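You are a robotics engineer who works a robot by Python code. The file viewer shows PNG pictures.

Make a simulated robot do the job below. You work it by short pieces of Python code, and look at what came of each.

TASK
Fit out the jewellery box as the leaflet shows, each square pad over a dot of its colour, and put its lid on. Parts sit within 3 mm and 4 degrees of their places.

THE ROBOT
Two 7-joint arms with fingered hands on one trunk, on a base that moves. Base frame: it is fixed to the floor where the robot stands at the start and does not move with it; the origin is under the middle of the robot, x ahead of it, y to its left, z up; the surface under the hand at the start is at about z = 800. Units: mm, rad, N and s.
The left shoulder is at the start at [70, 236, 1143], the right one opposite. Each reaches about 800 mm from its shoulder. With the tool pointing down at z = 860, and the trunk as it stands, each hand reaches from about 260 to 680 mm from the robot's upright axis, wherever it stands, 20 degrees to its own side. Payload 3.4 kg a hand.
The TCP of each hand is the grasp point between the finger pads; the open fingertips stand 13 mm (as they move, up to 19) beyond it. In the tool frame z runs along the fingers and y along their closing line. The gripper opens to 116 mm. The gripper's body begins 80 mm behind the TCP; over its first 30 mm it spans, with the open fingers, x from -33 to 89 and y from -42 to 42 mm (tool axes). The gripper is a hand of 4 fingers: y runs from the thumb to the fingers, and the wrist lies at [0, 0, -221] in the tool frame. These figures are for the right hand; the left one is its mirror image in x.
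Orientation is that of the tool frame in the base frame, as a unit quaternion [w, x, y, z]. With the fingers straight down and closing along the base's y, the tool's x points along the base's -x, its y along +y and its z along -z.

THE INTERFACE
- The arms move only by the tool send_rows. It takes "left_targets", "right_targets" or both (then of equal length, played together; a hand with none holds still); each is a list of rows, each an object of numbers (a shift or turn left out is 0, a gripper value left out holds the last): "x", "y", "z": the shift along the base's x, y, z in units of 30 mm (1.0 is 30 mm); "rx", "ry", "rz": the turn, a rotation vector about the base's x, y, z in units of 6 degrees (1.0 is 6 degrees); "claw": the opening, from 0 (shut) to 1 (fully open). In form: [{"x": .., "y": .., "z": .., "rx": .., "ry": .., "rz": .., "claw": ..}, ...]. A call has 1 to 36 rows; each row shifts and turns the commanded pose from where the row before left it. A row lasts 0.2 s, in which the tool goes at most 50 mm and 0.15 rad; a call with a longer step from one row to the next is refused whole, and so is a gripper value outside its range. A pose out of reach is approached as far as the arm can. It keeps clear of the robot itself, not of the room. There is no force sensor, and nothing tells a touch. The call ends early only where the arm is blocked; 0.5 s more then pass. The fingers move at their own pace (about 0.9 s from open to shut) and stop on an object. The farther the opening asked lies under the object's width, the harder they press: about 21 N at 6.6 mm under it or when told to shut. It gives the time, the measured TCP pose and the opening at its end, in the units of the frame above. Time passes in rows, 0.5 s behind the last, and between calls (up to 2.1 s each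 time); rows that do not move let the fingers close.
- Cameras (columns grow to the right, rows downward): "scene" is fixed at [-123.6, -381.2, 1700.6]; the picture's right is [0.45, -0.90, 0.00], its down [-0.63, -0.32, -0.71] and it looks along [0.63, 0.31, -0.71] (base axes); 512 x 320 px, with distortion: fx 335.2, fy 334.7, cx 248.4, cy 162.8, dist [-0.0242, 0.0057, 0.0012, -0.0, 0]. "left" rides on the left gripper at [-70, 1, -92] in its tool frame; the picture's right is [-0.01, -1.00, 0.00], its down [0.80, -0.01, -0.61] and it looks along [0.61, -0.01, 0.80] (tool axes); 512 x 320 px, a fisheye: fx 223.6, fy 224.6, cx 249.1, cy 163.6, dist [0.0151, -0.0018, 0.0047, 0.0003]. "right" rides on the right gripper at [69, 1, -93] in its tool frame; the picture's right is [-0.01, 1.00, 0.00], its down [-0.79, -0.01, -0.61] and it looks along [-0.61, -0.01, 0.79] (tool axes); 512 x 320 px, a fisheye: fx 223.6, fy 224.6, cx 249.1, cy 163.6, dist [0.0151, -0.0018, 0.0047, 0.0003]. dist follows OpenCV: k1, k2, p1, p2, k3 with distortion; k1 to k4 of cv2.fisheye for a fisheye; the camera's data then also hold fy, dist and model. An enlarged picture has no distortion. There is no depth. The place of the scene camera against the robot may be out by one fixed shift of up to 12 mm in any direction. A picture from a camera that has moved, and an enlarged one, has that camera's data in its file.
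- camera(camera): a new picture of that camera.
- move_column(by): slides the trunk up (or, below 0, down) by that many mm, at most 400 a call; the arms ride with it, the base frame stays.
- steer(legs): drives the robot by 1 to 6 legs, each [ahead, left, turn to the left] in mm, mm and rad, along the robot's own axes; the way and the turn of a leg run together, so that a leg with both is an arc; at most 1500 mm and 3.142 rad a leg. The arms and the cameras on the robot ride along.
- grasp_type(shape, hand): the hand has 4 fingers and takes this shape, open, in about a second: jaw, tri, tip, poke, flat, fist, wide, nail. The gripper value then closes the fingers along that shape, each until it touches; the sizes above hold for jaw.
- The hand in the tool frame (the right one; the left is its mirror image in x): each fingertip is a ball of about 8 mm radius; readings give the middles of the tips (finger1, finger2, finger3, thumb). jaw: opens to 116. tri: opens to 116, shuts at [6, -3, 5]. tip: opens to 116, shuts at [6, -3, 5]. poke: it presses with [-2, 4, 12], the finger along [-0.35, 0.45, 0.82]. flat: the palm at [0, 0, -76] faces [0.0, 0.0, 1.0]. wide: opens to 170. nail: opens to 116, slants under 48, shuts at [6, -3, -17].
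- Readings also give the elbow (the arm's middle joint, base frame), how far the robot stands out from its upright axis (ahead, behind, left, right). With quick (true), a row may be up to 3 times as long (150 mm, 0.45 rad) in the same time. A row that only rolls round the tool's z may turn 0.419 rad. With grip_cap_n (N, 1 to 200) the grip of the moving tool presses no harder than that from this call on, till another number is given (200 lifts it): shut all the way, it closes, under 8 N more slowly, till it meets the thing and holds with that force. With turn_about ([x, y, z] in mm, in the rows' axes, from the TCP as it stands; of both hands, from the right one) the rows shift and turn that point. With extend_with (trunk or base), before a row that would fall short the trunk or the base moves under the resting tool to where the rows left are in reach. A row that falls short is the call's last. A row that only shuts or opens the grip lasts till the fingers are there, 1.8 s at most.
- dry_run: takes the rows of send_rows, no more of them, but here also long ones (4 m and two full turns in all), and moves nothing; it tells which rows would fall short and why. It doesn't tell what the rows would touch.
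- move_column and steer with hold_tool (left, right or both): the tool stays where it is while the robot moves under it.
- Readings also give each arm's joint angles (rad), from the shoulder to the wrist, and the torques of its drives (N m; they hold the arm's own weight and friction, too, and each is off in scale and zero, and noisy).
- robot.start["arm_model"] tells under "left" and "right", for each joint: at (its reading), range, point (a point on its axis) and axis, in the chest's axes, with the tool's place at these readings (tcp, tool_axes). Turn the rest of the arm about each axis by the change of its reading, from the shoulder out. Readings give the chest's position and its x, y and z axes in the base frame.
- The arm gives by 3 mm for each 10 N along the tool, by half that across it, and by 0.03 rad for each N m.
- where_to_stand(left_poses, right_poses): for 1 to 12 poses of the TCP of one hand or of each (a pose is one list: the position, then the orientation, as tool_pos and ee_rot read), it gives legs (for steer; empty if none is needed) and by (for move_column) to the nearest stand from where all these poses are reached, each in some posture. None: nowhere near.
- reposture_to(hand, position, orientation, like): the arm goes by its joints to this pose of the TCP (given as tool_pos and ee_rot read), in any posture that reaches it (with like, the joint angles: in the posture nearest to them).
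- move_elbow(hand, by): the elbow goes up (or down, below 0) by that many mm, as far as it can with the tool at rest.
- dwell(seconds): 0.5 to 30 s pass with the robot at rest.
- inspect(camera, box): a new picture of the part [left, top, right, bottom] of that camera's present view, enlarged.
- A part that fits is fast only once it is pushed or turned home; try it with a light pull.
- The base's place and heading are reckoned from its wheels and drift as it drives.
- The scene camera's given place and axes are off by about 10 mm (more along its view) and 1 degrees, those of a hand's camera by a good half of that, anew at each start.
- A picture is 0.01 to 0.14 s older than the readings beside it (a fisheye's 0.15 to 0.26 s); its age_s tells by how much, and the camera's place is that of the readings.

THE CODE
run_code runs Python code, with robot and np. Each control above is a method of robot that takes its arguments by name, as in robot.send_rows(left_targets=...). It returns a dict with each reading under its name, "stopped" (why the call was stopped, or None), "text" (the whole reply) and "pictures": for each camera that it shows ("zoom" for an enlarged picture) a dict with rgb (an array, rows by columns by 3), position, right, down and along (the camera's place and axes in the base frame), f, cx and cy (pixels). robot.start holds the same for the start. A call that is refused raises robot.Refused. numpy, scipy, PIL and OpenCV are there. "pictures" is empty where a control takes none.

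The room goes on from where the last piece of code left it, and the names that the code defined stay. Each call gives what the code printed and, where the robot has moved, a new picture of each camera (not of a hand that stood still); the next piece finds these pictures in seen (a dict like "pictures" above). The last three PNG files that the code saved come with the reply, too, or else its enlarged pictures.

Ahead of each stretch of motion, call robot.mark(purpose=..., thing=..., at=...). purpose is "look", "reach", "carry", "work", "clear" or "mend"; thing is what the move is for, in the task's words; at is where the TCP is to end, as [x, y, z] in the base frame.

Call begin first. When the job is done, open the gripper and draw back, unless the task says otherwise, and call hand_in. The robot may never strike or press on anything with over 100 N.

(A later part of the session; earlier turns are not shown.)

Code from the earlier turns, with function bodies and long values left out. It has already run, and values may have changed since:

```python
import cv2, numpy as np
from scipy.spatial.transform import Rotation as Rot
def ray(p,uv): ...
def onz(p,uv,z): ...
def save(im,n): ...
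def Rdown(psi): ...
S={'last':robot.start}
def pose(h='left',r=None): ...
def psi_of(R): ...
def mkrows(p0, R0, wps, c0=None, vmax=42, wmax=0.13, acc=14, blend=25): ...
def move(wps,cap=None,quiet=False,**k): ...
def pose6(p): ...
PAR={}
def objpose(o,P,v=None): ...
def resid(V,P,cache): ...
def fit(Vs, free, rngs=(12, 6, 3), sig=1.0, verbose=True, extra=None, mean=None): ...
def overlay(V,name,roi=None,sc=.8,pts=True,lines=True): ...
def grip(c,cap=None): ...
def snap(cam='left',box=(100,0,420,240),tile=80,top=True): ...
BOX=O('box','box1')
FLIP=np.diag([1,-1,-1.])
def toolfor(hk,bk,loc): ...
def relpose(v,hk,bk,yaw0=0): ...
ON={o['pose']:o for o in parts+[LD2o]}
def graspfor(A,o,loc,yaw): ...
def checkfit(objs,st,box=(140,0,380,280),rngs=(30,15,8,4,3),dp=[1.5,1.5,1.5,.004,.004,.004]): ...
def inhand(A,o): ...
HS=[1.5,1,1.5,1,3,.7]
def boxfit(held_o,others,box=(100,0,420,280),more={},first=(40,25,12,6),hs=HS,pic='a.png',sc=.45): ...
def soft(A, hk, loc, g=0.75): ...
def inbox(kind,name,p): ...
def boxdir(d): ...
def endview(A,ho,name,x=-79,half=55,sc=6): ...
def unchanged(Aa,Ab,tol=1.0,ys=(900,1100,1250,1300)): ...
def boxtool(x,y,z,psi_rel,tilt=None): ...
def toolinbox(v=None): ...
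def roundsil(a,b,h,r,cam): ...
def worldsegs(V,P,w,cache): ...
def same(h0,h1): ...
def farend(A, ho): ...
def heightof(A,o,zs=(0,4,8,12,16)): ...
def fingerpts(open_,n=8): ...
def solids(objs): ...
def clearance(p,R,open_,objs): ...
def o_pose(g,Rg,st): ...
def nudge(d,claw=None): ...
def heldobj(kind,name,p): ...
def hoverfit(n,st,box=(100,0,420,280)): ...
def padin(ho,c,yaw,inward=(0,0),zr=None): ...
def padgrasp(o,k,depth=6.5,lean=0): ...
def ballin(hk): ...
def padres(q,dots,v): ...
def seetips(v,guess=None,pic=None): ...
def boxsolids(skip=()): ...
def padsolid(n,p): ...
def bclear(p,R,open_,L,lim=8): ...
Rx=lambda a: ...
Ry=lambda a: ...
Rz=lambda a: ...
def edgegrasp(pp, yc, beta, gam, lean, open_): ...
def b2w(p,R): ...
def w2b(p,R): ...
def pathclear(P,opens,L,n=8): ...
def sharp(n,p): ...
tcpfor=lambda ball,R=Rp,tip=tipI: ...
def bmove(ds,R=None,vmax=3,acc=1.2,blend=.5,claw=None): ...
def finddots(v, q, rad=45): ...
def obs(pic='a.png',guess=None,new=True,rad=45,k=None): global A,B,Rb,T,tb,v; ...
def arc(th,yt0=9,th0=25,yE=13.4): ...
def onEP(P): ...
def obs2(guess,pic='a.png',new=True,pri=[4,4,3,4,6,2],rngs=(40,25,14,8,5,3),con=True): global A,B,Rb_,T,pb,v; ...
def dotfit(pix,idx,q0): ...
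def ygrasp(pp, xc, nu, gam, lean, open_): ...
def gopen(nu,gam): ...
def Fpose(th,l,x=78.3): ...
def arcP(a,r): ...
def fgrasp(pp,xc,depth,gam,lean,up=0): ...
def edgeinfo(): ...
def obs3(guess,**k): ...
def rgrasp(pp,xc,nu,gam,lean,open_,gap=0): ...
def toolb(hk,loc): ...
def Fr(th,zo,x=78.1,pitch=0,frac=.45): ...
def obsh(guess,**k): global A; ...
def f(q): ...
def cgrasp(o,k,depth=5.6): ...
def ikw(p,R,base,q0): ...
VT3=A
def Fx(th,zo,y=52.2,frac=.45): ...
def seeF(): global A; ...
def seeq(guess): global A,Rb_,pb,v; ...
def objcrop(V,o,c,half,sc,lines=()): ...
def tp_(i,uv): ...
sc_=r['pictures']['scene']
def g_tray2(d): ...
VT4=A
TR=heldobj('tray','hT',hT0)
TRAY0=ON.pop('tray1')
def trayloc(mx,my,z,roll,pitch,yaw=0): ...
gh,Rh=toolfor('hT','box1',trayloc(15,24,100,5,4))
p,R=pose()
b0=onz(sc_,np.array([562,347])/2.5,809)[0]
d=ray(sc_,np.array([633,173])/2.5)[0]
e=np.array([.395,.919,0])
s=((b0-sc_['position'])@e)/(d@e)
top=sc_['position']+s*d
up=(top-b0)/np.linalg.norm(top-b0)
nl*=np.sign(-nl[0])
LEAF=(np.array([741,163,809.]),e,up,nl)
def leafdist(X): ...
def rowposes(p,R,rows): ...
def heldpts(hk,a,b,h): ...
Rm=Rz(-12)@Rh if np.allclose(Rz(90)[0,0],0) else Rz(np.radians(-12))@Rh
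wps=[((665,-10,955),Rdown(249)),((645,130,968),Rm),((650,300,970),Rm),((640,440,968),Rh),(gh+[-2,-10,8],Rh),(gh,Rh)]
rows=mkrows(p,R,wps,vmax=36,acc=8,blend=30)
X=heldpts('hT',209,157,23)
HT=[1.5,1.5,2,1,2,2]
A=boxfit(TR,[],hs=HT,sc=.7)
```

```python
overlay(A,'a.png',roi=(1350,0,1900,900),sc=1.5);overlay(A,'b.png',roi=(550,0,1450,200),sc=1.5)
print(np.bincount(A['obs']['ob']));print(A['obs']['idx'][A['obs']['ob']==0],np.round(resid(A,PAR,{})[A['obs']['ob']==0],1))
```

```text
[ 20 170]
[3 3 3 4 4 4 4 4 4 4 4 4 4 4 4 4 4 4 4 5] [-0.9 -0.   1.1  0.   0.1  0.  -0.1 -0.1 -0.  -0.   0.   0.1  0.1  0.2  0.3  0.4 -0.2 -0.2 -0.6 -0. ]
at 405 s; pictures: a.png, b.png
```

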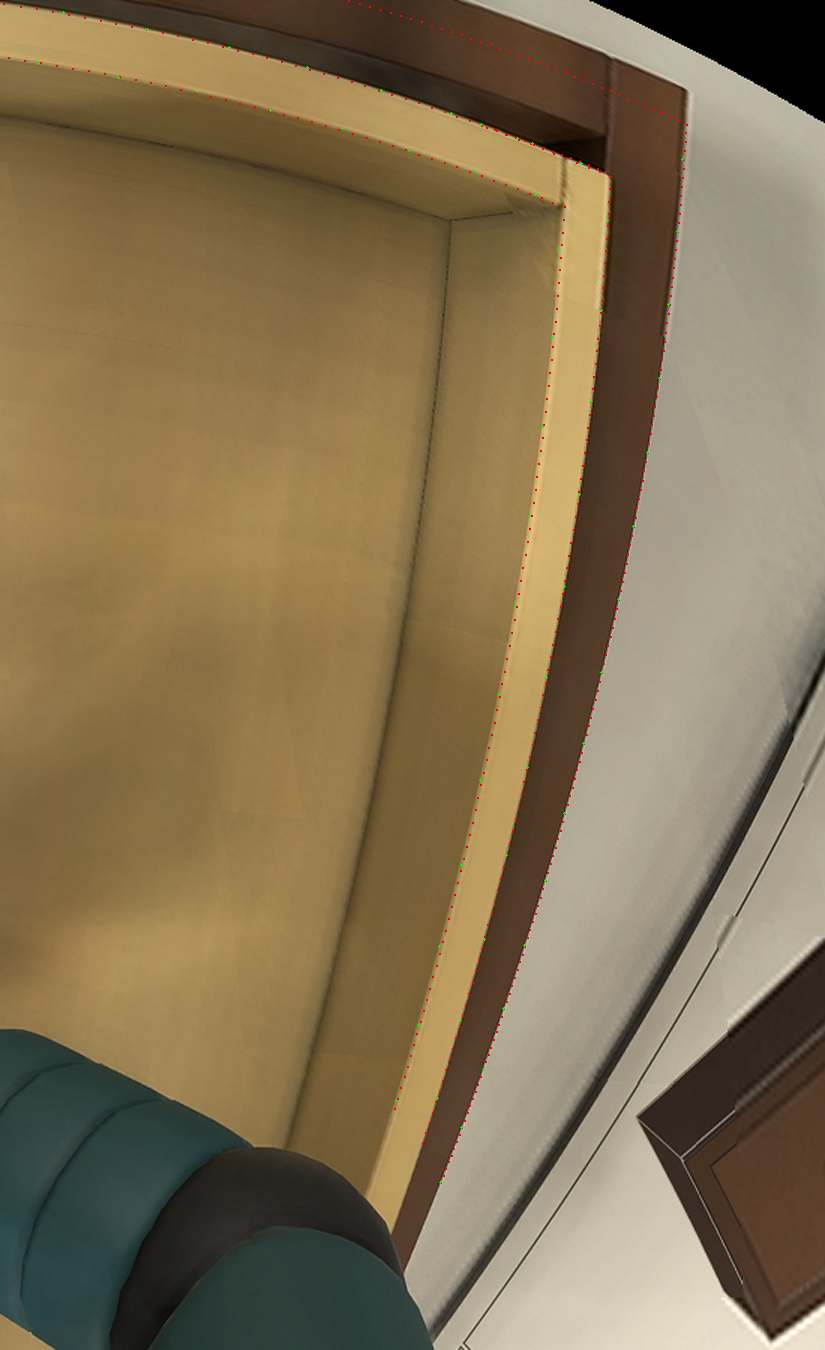

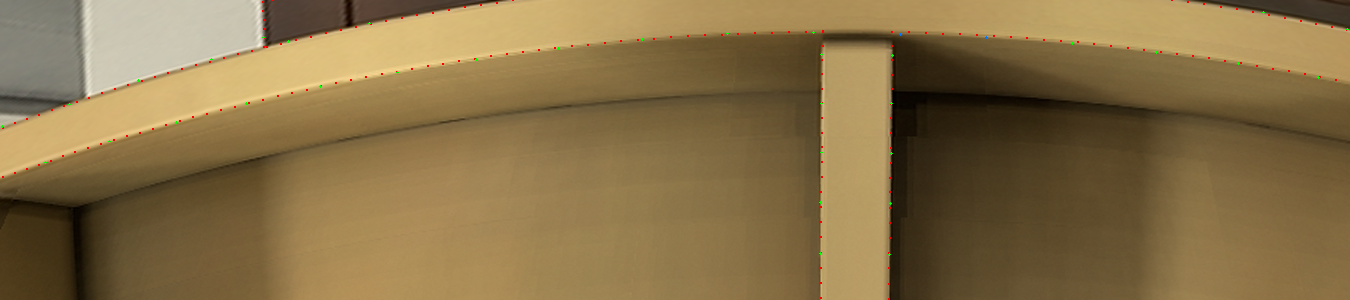

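```python
PAR['box1'][:3]+=boxdir([4.5,0,0]);fit([A],dict(box1=[2,2,2,1,.3,.3],hT=HT),rngs=(6,4,3,2.5));print(relpose(A['v'],'hT','box1'))
overlay(A,'a.png',roi=(1350,0,1900,900),sc=1.2);print(A['obs']['idx'][A['obs']['ob']==0],np.round(resid(A,PAR,{})[A['obs']['ob']==0],1))
def traycorners(loc):
    t,R=pose6(loc);a,b=PAR['tray'][:2]/2;return {(sx,sy):np.round(np.r_[PAR['box'][0]-sx*X[0],PAR['box'][1]-sy*X[1],X[2]-86.1],2) for sx in(1,-1) for sy in (-1,1) for X in [t+R@[sx*a,sy*b,0]]}
print(traycorners(relpose(A['v'],'hT','box1')))
```

```text
view n 198 med|r| 0.34 inl 0.97
  box1 [678.31 537.9  812.5   79.2   -0.06   0.25] +- [0.95 0.31 1.32 0.12 0.28 0.19]
  hT [   0.55    0.9   -31.94 -179.96   -0.51   -0.67] +- [0.05 0.03 0.05 0.02 0.05 0.04]
[-14.81  22.96 113.9   -0.16   4.76   3.4 ]
[0 3 3 3 3 3 3 3 3 4 4 4 4 4 4 4 4 4 4 4 4 4 4 4 4 7 7 7] [-0.1 -0.3  0.1  0.5  0.2  0.8  0.9 -1.7 -0.5 -0.2 -0.1 -0.3 -0.3 -0.2 -0.1 -0.   0.   0.2  0.2  0.3  0.4  0.5 -0.1  0.1 -0.1 -0.  -0.5 -0.1]
{(1, -1): array([16.58, 23.77, 15.1 ]), (1, 1): array([ 15.36, -21.55,  28.1 ]), (-1, -1): array([-14.25,  24.36,  27.5 ]), (-1, 1): array([-13.03, -22.14,  40.5 ])}
at 405 s; pictures: a.png
```

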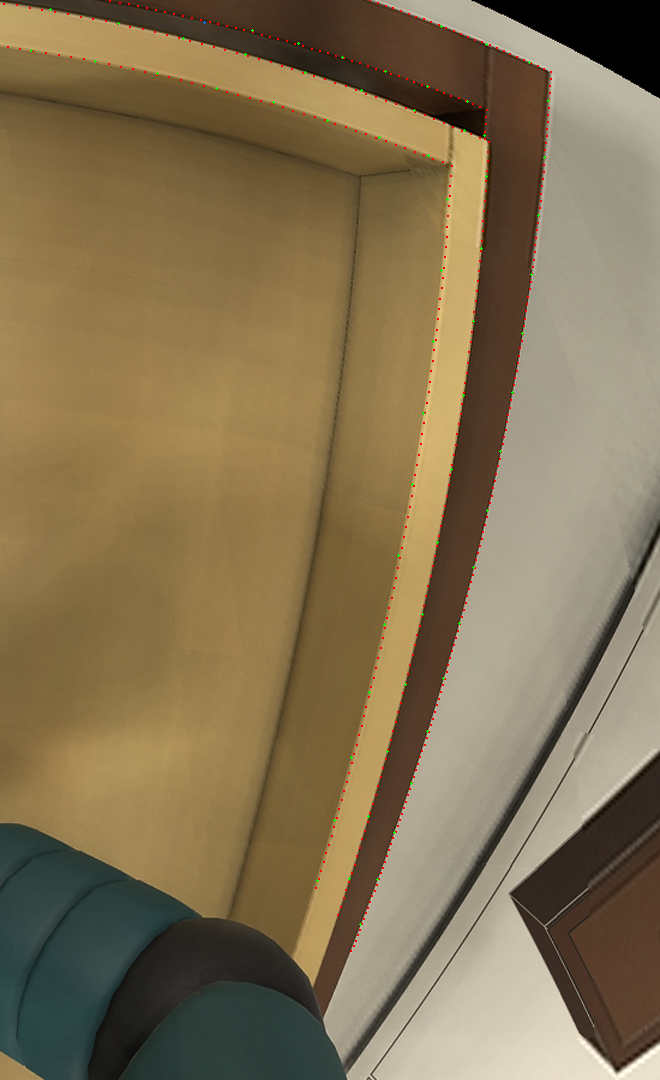

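```python
g1,R1=toolfor('hT','box1',trayloc(3,3,86.1-6,5,4));move([(g1,R1)],vmax=10,acc=3.5,quiet=True);robot.dwell(seconds=.5)
def rimfit(H,hs=HT,box=(100,0,420,280),rngs=(8,5,3,2.5),pr=[1.5,1.5,1.5,.5,.25,.25],others=[]):
    v=snap(box=box);Ah=dict(v=v,objs=[H]);fit([Ah],{H['pose']:hs},rngs=(12,7,4),verbose=False)
    A=dict(v=v,objs=[BOX,H]+others);fit([A],{'box1':pr,H['pose']:hs},rngs=rngs);return A
A=rimfit(TR);rp=relpose(A['v'],'hT','box1');print(rp,traycorners(rp));print(A['obs']['idx'][A['obs']['ob']==0])
overlay(A,'a.png',roi=(1350,0,1900,900),sc=1.2);overlay(A,'b.png',roi=(450,0,1850,1400),sc=.6)
```

```text
rows 6 err [-1.25 -1.54  1.97] [-0.48  0.15 -0.36]
 view n 185 med|r| 0.43 inl 0.98
  box1 [677.8  537.1  812.02  79.13  -0.06   0.23] +- [0.82 0.36 1.25 0.09 0.25 0.24]
  hT [   0.59    0.9   -31.96 -180.1    -0.44   -0.61] +- [0.05 0.03 0.05 0.02 0.05 0.04]
[-2.44  2.49 96.68 -0.42  5.1   4.59] {(1, -1): array([ 4.89,  2.89, -4.75]), (1, 1): array([ 2.63, -0.57,  9.18]), (-1, -1): array([-2.25,  4.4 , 11.98]), (-1, 1): array([ 0.01, -2.09, 25.91])}
[4 4 4 4 7 7 7 7 7 7 7 7]
at 407 s; pictures: scene, left, a.png, b.png
```

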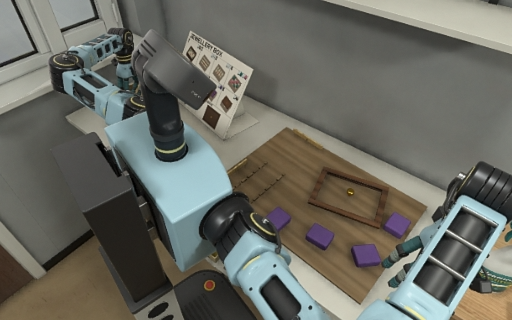

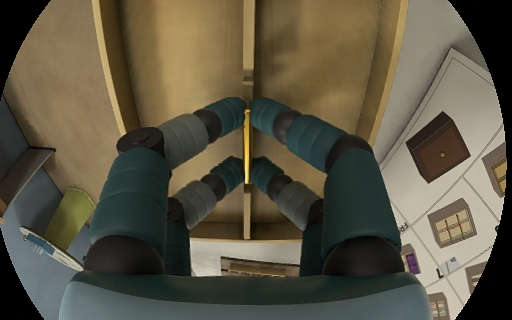

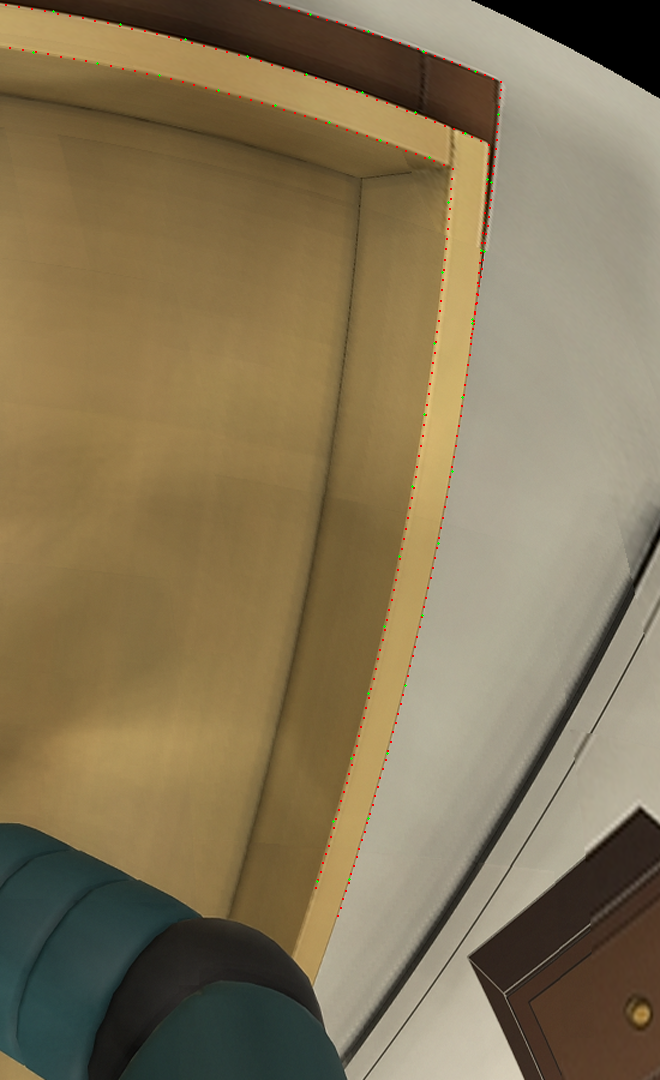

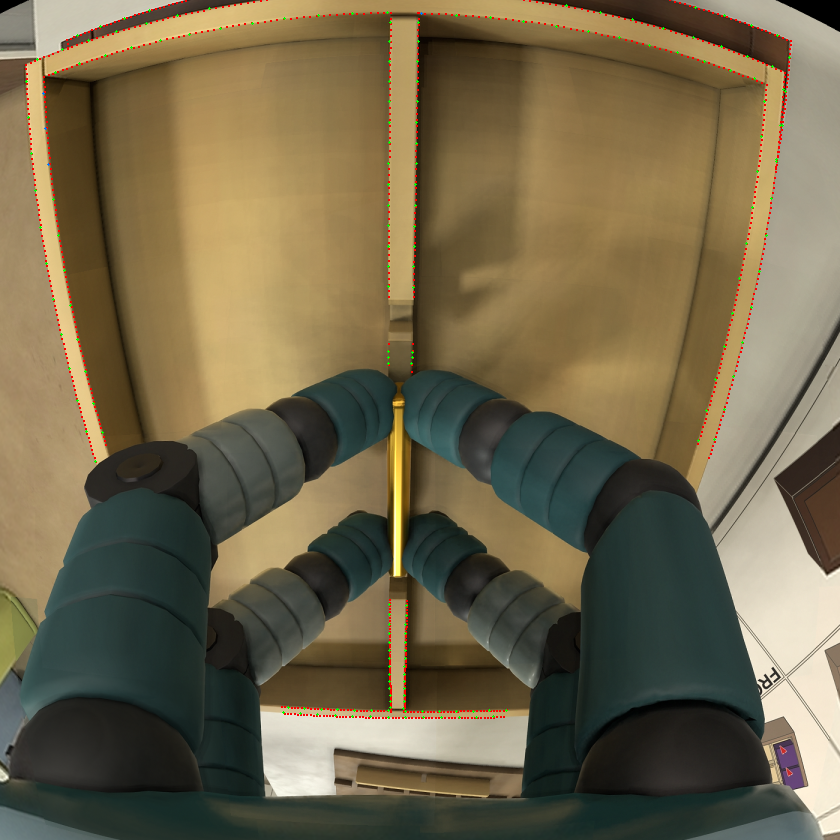

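```python
W=[toolfor('hT','box1',trayloc(*a)) for a in [(0.2,0.2,79.6,5,4),(-.5,-.5,79,2.5,2),(-.6,-.6,77.5,0,0)]]
move(W,vmax=6,wmax=.025,acc=2.5,blend=1.5,quiet=True);robot.dwell(seconds=.5)
A=rimfit(TR,hs=[2,2,3,1.5,3,3]);rp=relpose(A['v'],'hT','box1');print(rp,traycorners(rp));print(A['obs']['idx'][A['obs']['ob']==0])
overlay(A,'b.png',roi=(450,0,1850,1400),sc=.7)
```

```text
rows 7 err [-2.02 -1.48 -0.66] [ 0.31 -0.17  0.21]
 view n 205 med|r| 0.28 inl 1.00
  box1 [676.57 536.43 811.2   79.27  -0.11   0.13] +- [0.09 0.16 0.16 0.08 0.2  0.13]
  hT [   0.76    0.57  -31.93 -180.17   -0.01   -0.62] +- [0.05 0.03 0.05 0.02 0.05 0.04]
[ 0.8  -0.63 77.68  0.01  0.37 -0.23] {(1, -1): array([ 0.16,  0.24, -8.51]), (1, 1): array([ 0.2 ,  1.45, -7.49]), (-1, -1): array([ 1.8 ,  0.19, -9.36]), (-1, 1): array([ 1.76,  1.49, -8.34])}
[4 4 4 4 4 4 4 4 4 4 4 4 5 5 5 5 5 5 5 5 5 5 5 5 7 7 7 7 7 7 7 7 7]
at 409 s; pictures: scene, left, b.png
```

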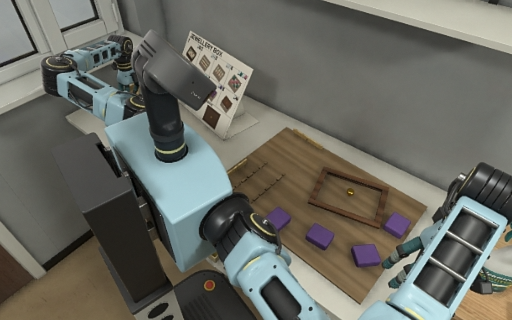

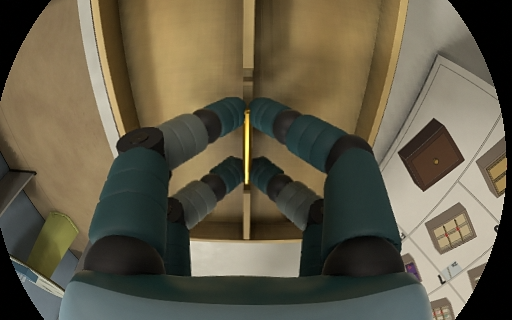

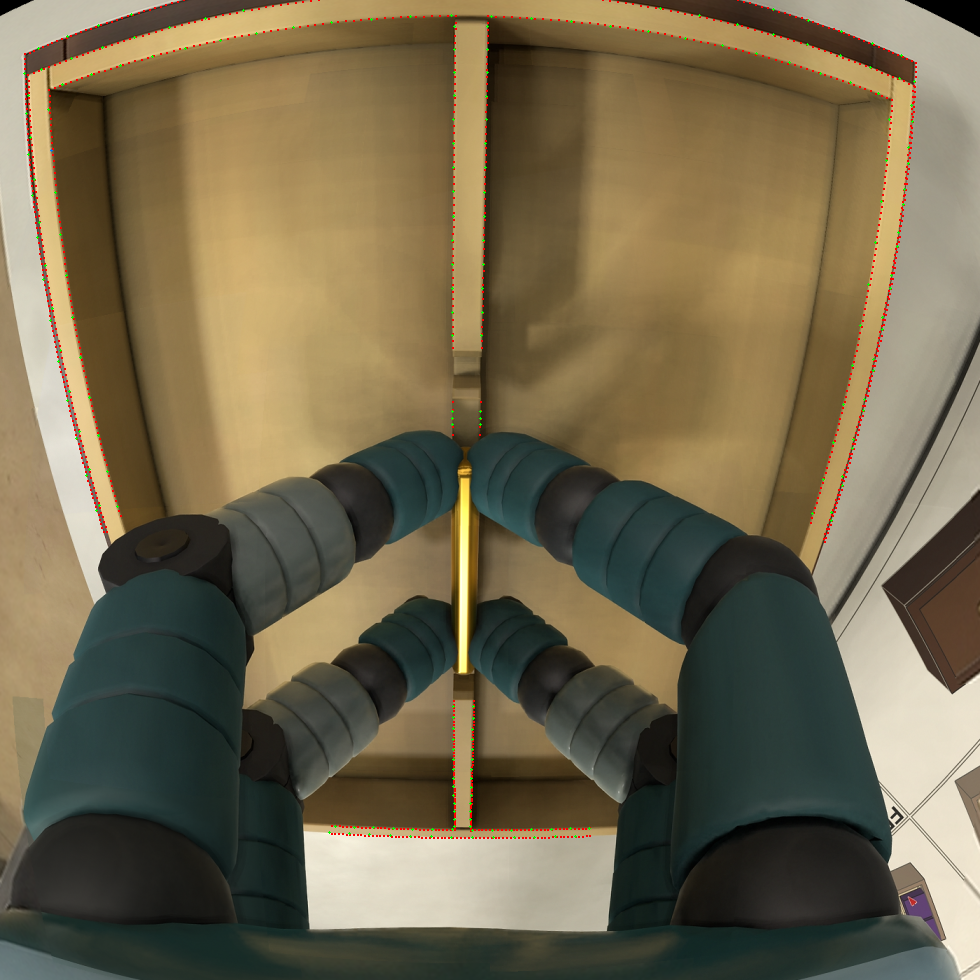

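```python
p,R=pose();Rt=toolfor('hT','box1',[0,0,44,0,0,0])[1]
move([(p+boxdir([-1.2,1.1,-3]),Rt),(p+boxdir([-1.2,1.1,-34.4]),Rt)],vmax=9,acc=2.5,blend=1.5,quiet=True);robot.dwell(seconds=.5)
A=rimfit(TR,hs=[2,2,3,1.5,3,3],rngs=(16,8,5,3,2.5));rp=relpose(A['v'],'hT','box1');print(rp,traycorners(rp))
overlay(A,'b.png',roi=(450,0,1850,1400),sc=.7,lines=False)
```

```text
rows 7 err [2.3  1.27 1.8 ] [-0.14 -0.04  0.1 ]
 view n 244 med|r| 0.41 inl 0.98
  box1 [677.8  537.33 811.59  79.4   -0.07   0.14] +- [0.07 0.06 0.04 0.06 0.12 0.04]
  hT [   0.58    0.67  -31.73 -180.24    0.12   -0.71] +- [0.05 0.03 0.05 0.02 0.05 0.05]
[ 0.22 -0.76 44.89 -0.1   0.02  0.03] {(1, -1): array([  0.9 ,  -0.11, -41.29]), (1, 1): array([  0.62,   1.79, -41.23]), (-1, -1): array([  1.05,   0.27, -41.19]), (-1, 1): array([  1.34,   1.41, -41.13])}
at 411 s; pictures: scene, left, b.png
```

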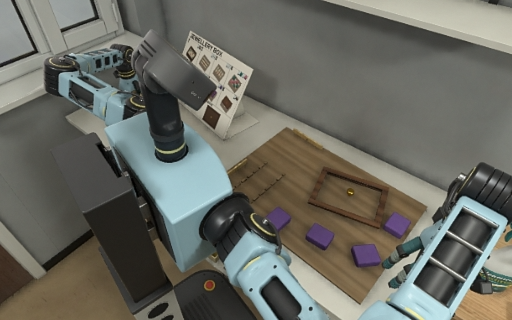

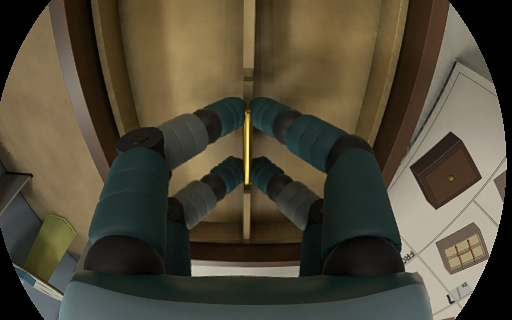

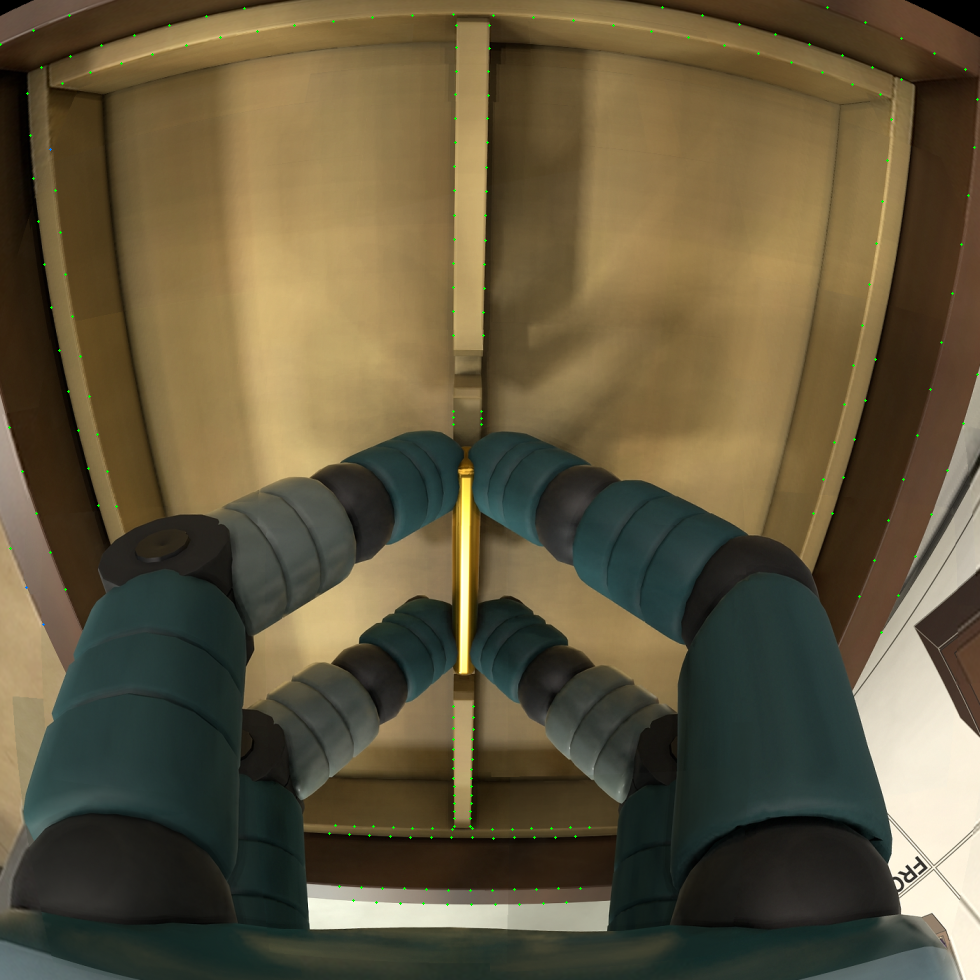

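```python
robot.mark(purpose='clear',thing='tray',at=[676,537,950])
grip(24/116);robot.dwell(seconds=.5)
p,R=pose();move([(p+[0,0,62],R,28/116)],vmax=25,acc=8,quiet=True);robot.dwell(seconds=.5)
TRAY=inbox('tray','trayb',rp);IN2=[TRAY]
A=boxfit(None,IN2,more={'trayb':[1,1,1.5,.5,.7,.7]},first=(14,8,5),sc=.6);VB_tray=A
```

```text
grip 24.8 [[-18.8, 19.9, 2.4], [19.1, 20.4, 5.3], [18.2, -20.2, 5.4], [-19.0, -19.7, 4.7]] [678.3 538.2 885.6]
rows 5 err [-1.3  0.7  0. ] [0. 0. 0.]
 view n 316 med|r| 0.24 inl 0.97
  box1 [677.91 537.36 811.79  79.35  -0.3    0.15] +- [0.1  0.07 0.07 0.05 0.14 0.06]
  trayb [ 0.18 -0.72 44.83  0.    0.11  0.01] +- [0.08 0.09 0.1  0.06 0.16 0.09]
at 415 s; pictures: scene, left, a.png
```

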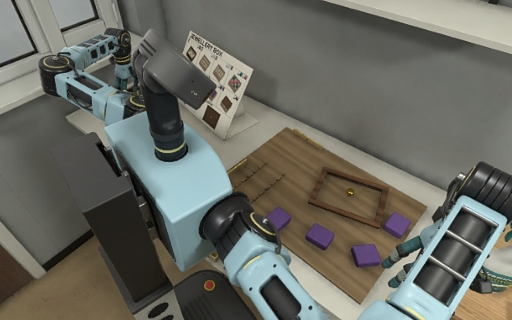

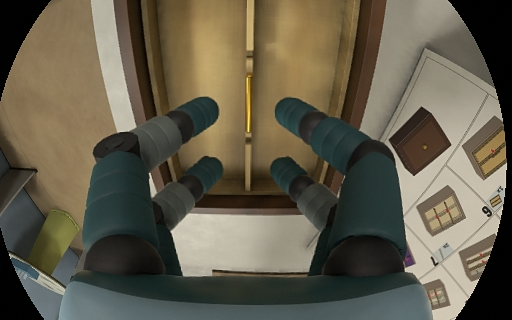

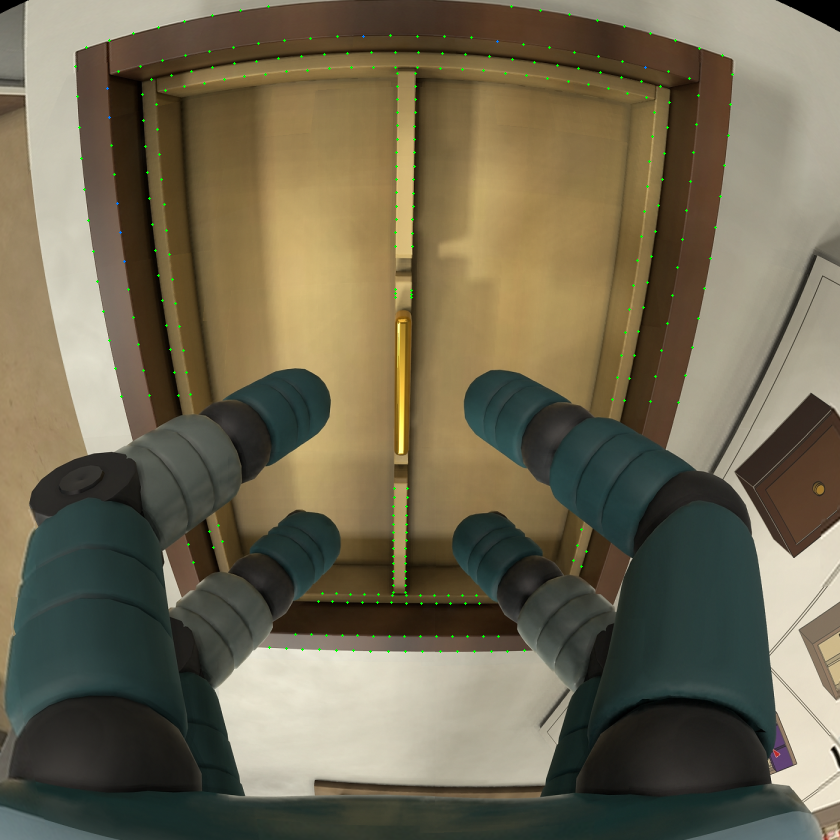

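```python
t,R=objpose(ON['TD1'],PAR);g,Rg=o_pose(t+[0,0,18.6],Rdown(163.3),'st8');print(g,psi_of(Rg))
wps=[((670,430,965),Rdown(232)),((665,250,960),Rdown(195),28/116),((630,110,915),Rdown(168)),(g+[0,0,55],Rg,28/116)]
p,R=pose();rows=mkrows(p,R,wps,c0=S['claw']);print(len(rows));print(robot.dry_run(left_targets=rows)['text'][:300])
HB=np.array([(x,y,z) for x in (-89,-33,33) for y in (-50,0,50) for z in (-130,-80)]+[(x,y,13) for x in (-30,30) for y in (-40,40)],float)
print([round(leafdist(HB@R_.T+p_).min()) for p_,R_ in rowposes(p,R,rows)])
```

```text
[597.91  49.37 828.87] 164.3715825177991
17
every row is in reach
left fingertips at the last pose, as now bent (base frame): [[623.0, 66.0, 880.0], [586.0, 75.0, 879.0], [575.0, 34.0, 879.0], [611.0, 24.0, 880.0]]
[202, 199, 195, 187, 177, 165, 153, 141, 130, 119, 108, 100, 104, 100, 108, 121, 129]
at 415 s; pictures: scene
```

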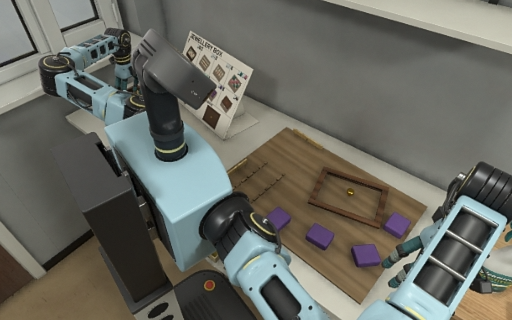

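```python
robot.mark(purpose='reach',thing='first tray divider',at=[float(x) for x in g])
move(wps);robot.dwell(seconds=.5)
A=checkfit(list(ON.values()),'st8',box=(100,0,420,280),rngs=(40,25,12,6,3),dp=[3,3,1.5,.003,.003,.006]);print(inhand(A,ON['TD1']))
overlay(A,'a.png',roi=(450,0,1850,1400),sc=.7,lines=False)
```

```text
rows 17 err [1.59 0.23 1.03] [0.   0.   0.34]
left pos [599.5  49.6 884.9] psi 164.71 tilt [0. 0.] grip 27.7 stopped None
  q [1.112, 1.094, -1.241, 2.403, -1.77, 1.667, -0.138] elbow [609.0, 352.6, 1083.2] base [223.8, 22.0, -0.44] chest z 1141.0 t 419.5
 view n 136 med|r| 0.56 inl 0.91
  dp_101 [-0.26  1.29  0.19  0.01 -0.15 -0.15] +- [0.18 0.08 0.24 0.04 0.15 0.03]
[  1.06   1.88 -74.82 179.84  -0.04   0.14]
at 420 s; pictures: scene, left, a.png
```

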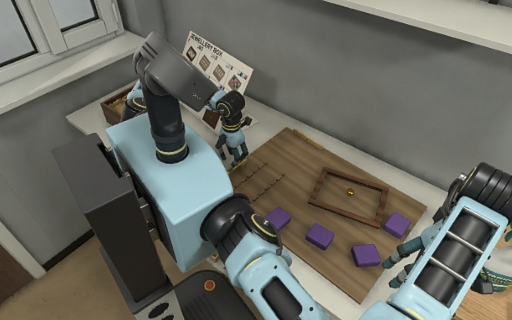

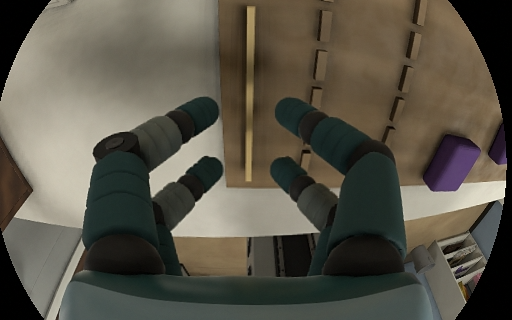

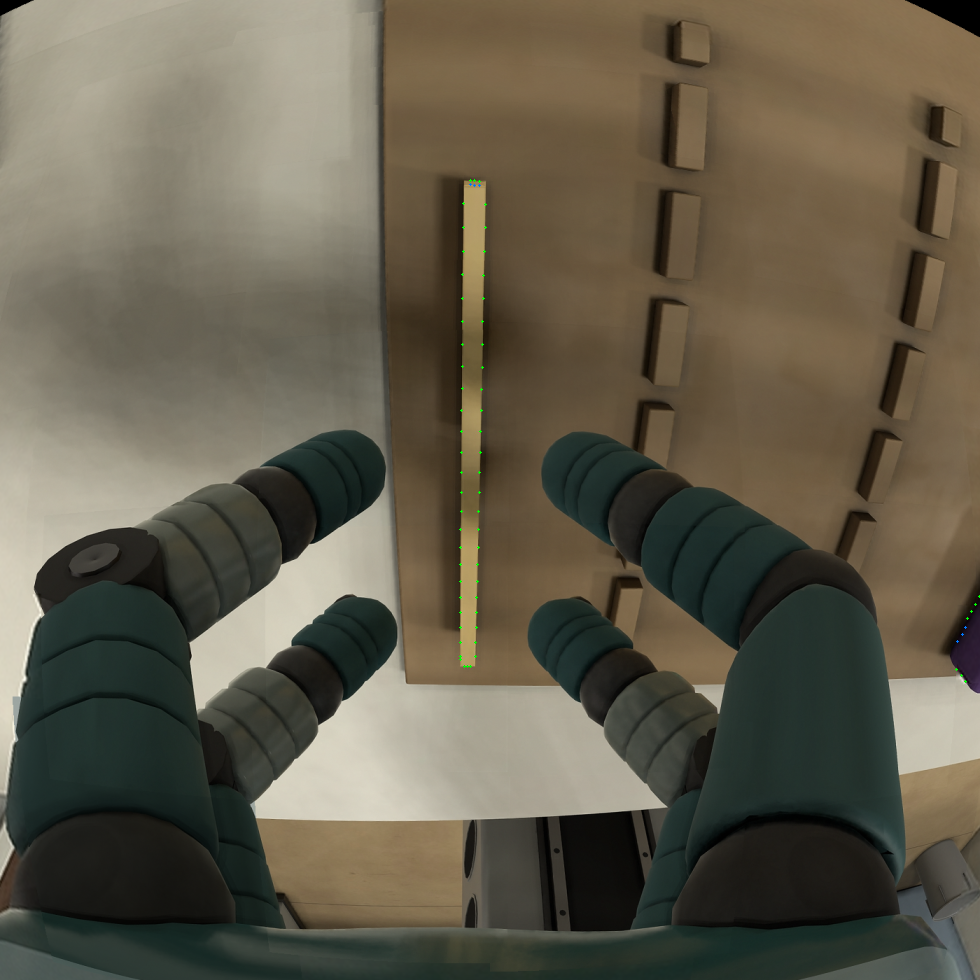

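```python
fit([A],{'TD1':[2,2,0,3],A['dp']:[1,1,1.,.003,.003,.004]},rngs=(8,5,3));print(inhand(A,ON['TD1']))
g,Rg=graspfor(A,ON['TD1'],[0,0,18.0],180);print(g,psi_of(Rg))
move([(g+[0,0,15],Rg,22/116),(g,Rg,20/116)],vmax=20,acc=7,blend=8,quiet=True)
grip(0,cap=16);robot.dwell(seconds=.5)
print(HS)
D1=heldobj('TD','hD1',[0,0,-18,180,0,0]);v=snap(box=(100,0,420,280));Ah=dict(v=v,objs=[D1]);fit([Ah],{'hD1':[2,2,2,1.5,.7,1.5]},rngs=(20,12,6,3));overlay(Ah,'a.png',roi=(800,0,1450,1300),sc=.8)
```

```text
view n 136 med|r| 0.41 inl 0.94
  TD1 [598.49  42.51 806.   -16.91] +- [0.45 0.4  0.   0.12]
  dp_101 [ 0.15  0.06  0.13  0.04 -0.25 -0.39] +- [0.49 0.43 0.24 0.05 0.14 0.09]
[  0.9    1.9  -74.76 179.83  -0.1    0.24]
[598.21  48.01 828.14] 164.5441919718603
rows 5 err [-2.51  1.59 -2.94] [ 0.17 -0.16  0.05]
grip 0.3 [[-19.0, 9.0, 3.7], [18.9, 8.7, 4.0], [19.5, -7.3, 4.6], [-18.9, -6.8, 3.9]] [595.9  49.6 825.3]
[1.5, 1, 1.5, 1, 3, 0.7]
 view n 96 med|r| 0.27 inl 0.86
  hD1 [ -1.6   -0.58 -16.73 182.07  -0.35   0.36] +- [0.07 0.04 0.66 0.04 0.2  0.62]
at 423 s; pictures: scene, left, a.png
```

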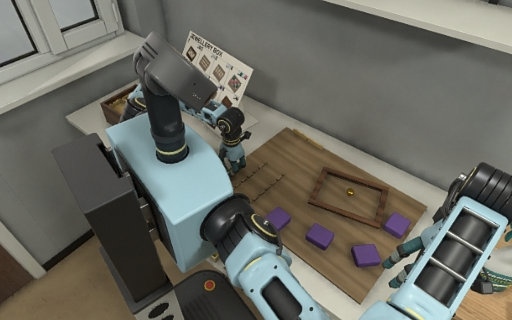

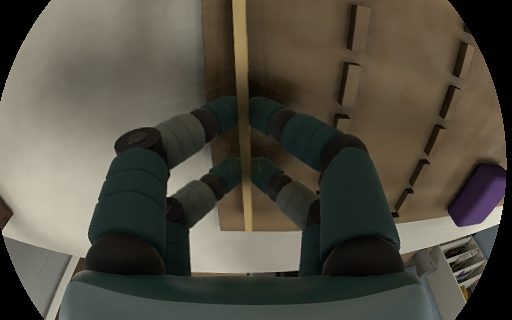

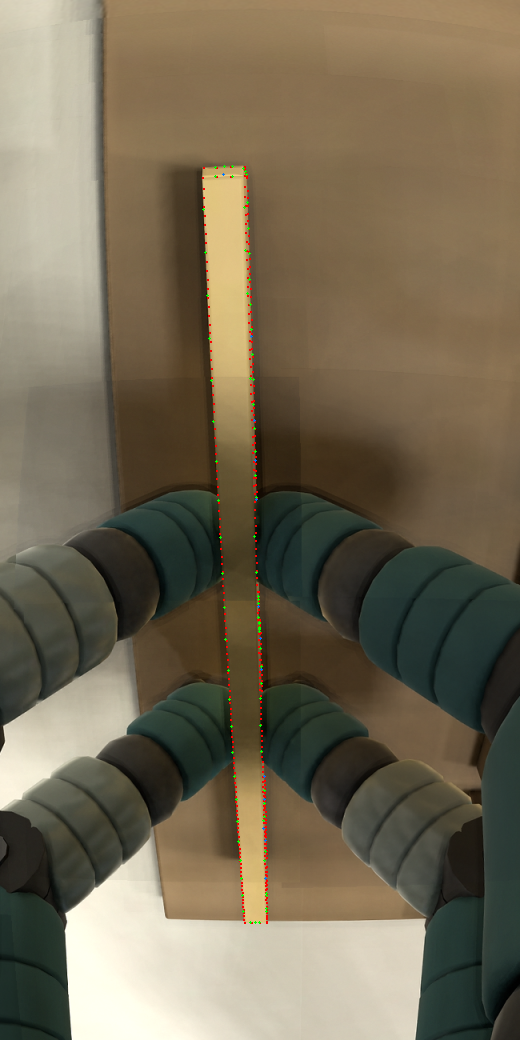

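```python
TD10=ON.pop('TD1')
def intray(loc):
    t0,R0=pose6(PAR['trayb']);t,R=pose6(loc);e=Rot.from_matrix(R0@R).as_euler('ZYX',degrees=True);return [*(t0+R0@t),e[0],e[2],e[1]]
def reltray(v,hk,yaw0):
    t0,R0=pose6(PAR['trayb']);t,R=pose6(relpose(v,hk,'box1',0));e=Rot.from_matrix(R0.T@R).as_euler('ZYX',degrees=True);return np.r_[R0.T@(t-t0),(e[0]-yaw0+180)%360-180,e[2],e[1]]
PAR['trayb'][4:]=0;PAR['box1'][4:]=[-.1,.15]
gh,Rh=toolfor('hD1','box1',intray([-36.8,0,22.9+7,270,0,0]));print(gh,psi_of(Rh))
robot.mark(purpose='carry',thing='first tray divider',at=[float(x) for x in gh-[0,0,27]])
p,R=pose();wps=[(p+[0,0,45],R),((640,140,925),R),((662,300,950),Rh),(gh+[0,-8,44],Rh),(gh+[0,0,25],Rh),(gh,Rh)]
rows=mkrows(p,R,wps,vmax=40,acc=9,blend=18);print(robot.dry_run(left_targets=rows)['text'][:200]);X=heldpts('hD1',146,5,19.5)
print([round(leafdist(X@R_.T+p_).min()) for p_,R_ in rowposes(p,R,rows)]);print([np.round(w2b(p_,R_)[0]).astype(int).tolist() for p_,R_ in rowposes(p,R,rows)][-9:])
```

```text
[669.93 501.21 903.33] 167.2774196357265
every row is in reach
left fingertips at the last pose, as now bent (base frame): [[692.0, 504.0, 902.0], [655.0, 512.0, 902.0], [651.0, 496.0, 902.0], [689.0, 490.0, 902.0]]
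[147, 148, 142, 117, 91, 72, 72, 83, 95, 107, 119, 131, 142, 154, 163, 160, 152, 148]
[[-240, -28, 136], [-201, -23, 137], [-163, -18, 137], [-125, -12, 136], [-86, -7, 136], [-53, -2, 133], [-39, 1, 117], [-37, 1, 100], [-37, 1, 91]]
at 423 s; pictures: scene
```

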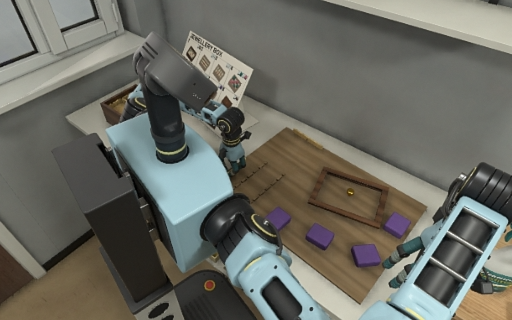

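```python
move(wps,vmax=40,acc=9,blend=18);robot.dwell(seconds=.5)
HD=[1.5,1,1.0,1.5,1.,.7]
def tdfit(H,others,pic=True,first=(18,10,6)):
    A=boxfit(H,others,more={'trayb':[.5,.5,.2,.3,0,0]},hs=HD,first=first,pic=None)
    if pic: overlay(A,'a.png',roi=(600,0,1700,1300),sc=.8,lines=False)
    r=reltray(A['v'],H['pose'],270);print('in tray',r);return A,r
A,r=tdfit(D1,IN2)
```

```text
rows 18 err [ 0.77 -3.31  2.67] [-0.36  0.29 -0.25]
left pos [670.7 497.9 906. ] psi 167.03 tilt [ 0.2  -0.25] grip 0.3 stopped None
  q [1.194, 2.196, -1.464, 1.775, -1.391, 1.328, -1.789] elbow [376.3, 471.4, 1194.6] base [223.8, 22.0, -0.44] chest z 1142.1 t 428.2
 view n 351 med|r| 0.47 inl 0.96
  box1 [677.2  535.22 811.77  79.23  -0.14   0.23] +- [0.09 0.07 0.06 0.05 0.07 0.09]
  trayb [ 0.44 -0.49 44.87  0.03  0.    0.  ] +- [0.09 0.07 0.07 0.06 0.   0.  ]
  hD1 [ -1.98  -0.62 -16.56 181.92   0.09   0.07] +- [0.06 0.04 0.49 0.03 0.19 0.46]
in tray [-38.15  -2.34  32.66  -0.3    0.11  -0.03]
at 429 s; pictures: scene, left, a.png
```

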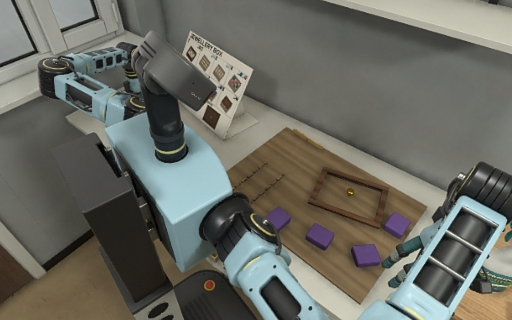

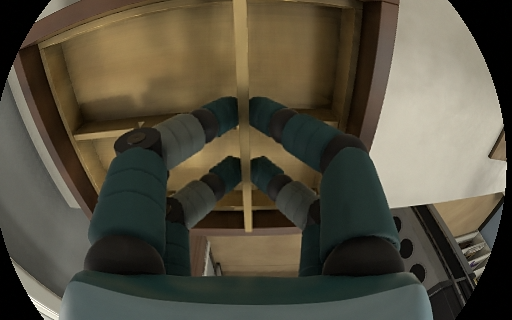

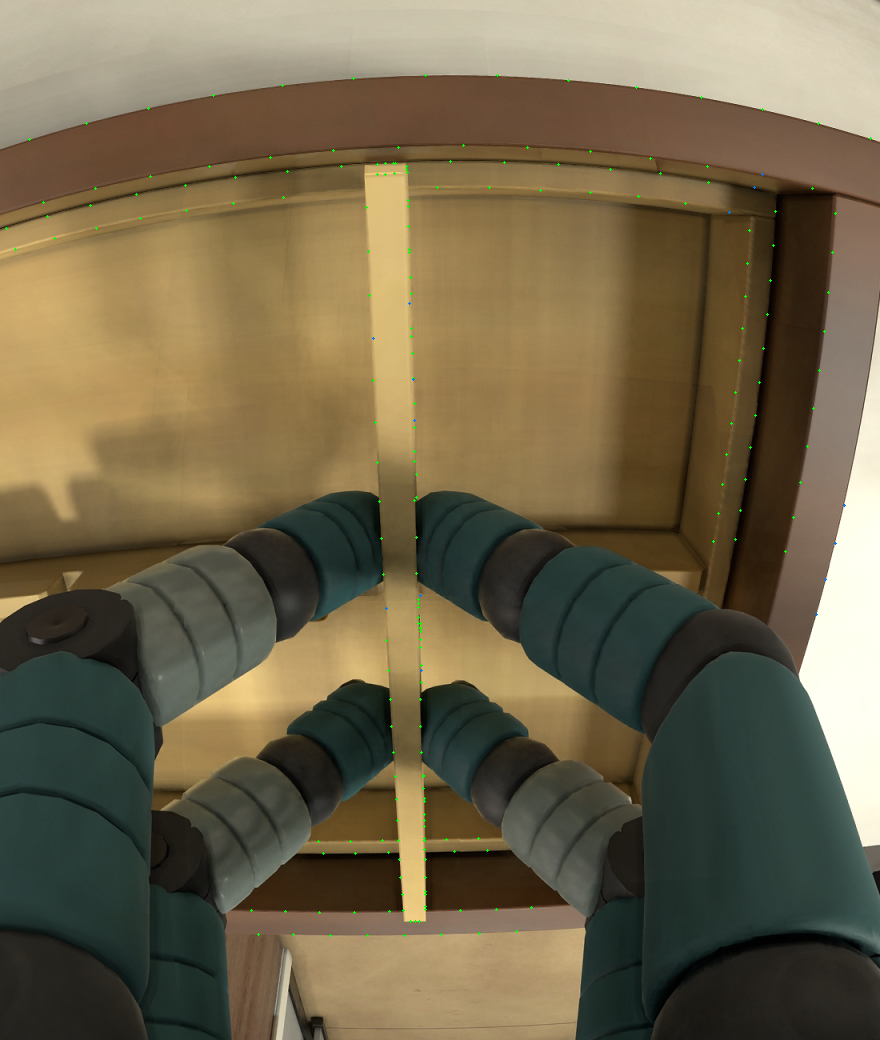

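```python
def notchlines(nx,w=5.8,ch=1.5,hd=22.9,dep=10):
    L=[]
    for y in (-2.47,2.47):
        P_=np.array([(nx-w/2-ch,y,hd),(nx-w/2,y,hd-ch),(nx-w/2,y,hd-dep),(nx+w/2,y,hd-dep),(nx+w/2,y,hd-ch),(nx+w/2+ch,y,hd)])
        L+=[np.linspace(P_[i],P_[i+1],6) for i in range(5)]
    return L
ims=[objcrop(V,o,[s*36.9,0,20],(45,45),6,notchlines(s*36.9))[0] for V,o,s in [(A,TRAY,1),(VT4,TRAY0,1),(VT4,TRAY0,-1),(VT3,TRAY0,1),(VT3,TRAY0,-1),(VB_tray,TRAY,1)]]
save(np.vstack([np.hstack(ims[:3]),np.hstack(ims[3:])]),'a.png')
```

```text
at 429 s; pictures: a.png
```

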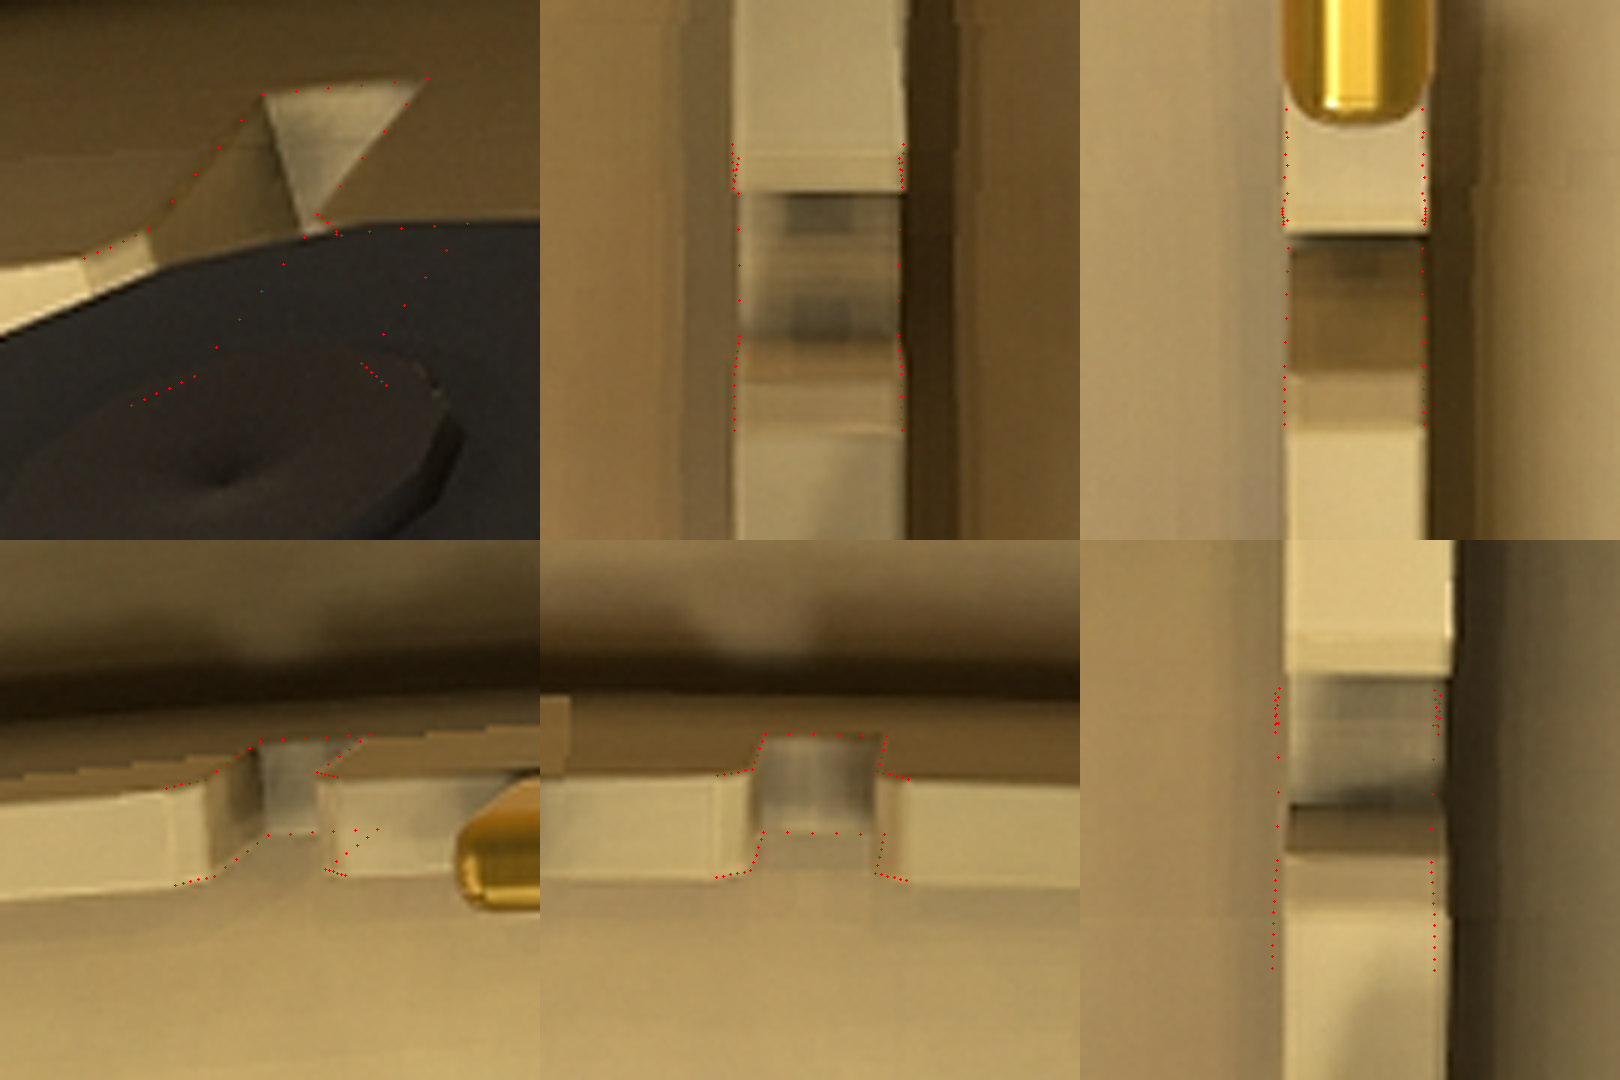

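```python
def tdgo(hk,loc,vmax=5,acc=2):
    g_,R_=toolfor(hk,'box1',intray(loc));move([(g_,R_)],vmax=vmax,acc=acc,quiet=True);robot.dwell(seconds=.5)
tdgo('hD1',[-36.9,0,25.2,270,0,0]);A,r=tdfit(D1,IN2,pic=False,first=(8,5));overlay(A,'a.png',roi=(900,100,1350,1250),sc=.7,lines=False)
```

```text
rows 3 err [-0.16  0.85 -0.64] [ 0.11  0.07 -0.3 ]
 view n 357 med|r| 0.44 inl 0.96
  box1 [676.98 535.25 812.23  79.29  -0.     0.21] +- [0.08 0.07 0.05 0.05 0.06 0.07]
  trayb [ 0.52 -0.51 44.91 -0.04  0.    0.  ] +- [0.09 0.06 0.07 0.06 0.   0.  ]
  hD1 [ -2.01  -0.47 -17.2  181.62   0.32   0.8 ] +- [0.08 0.04 0.5  0.03 0.18 0.48]
in tray [-36.26   0.27  23.43  -0.6    0.3    0.67]
at 430 s; pictures: scene, left, a.png
```

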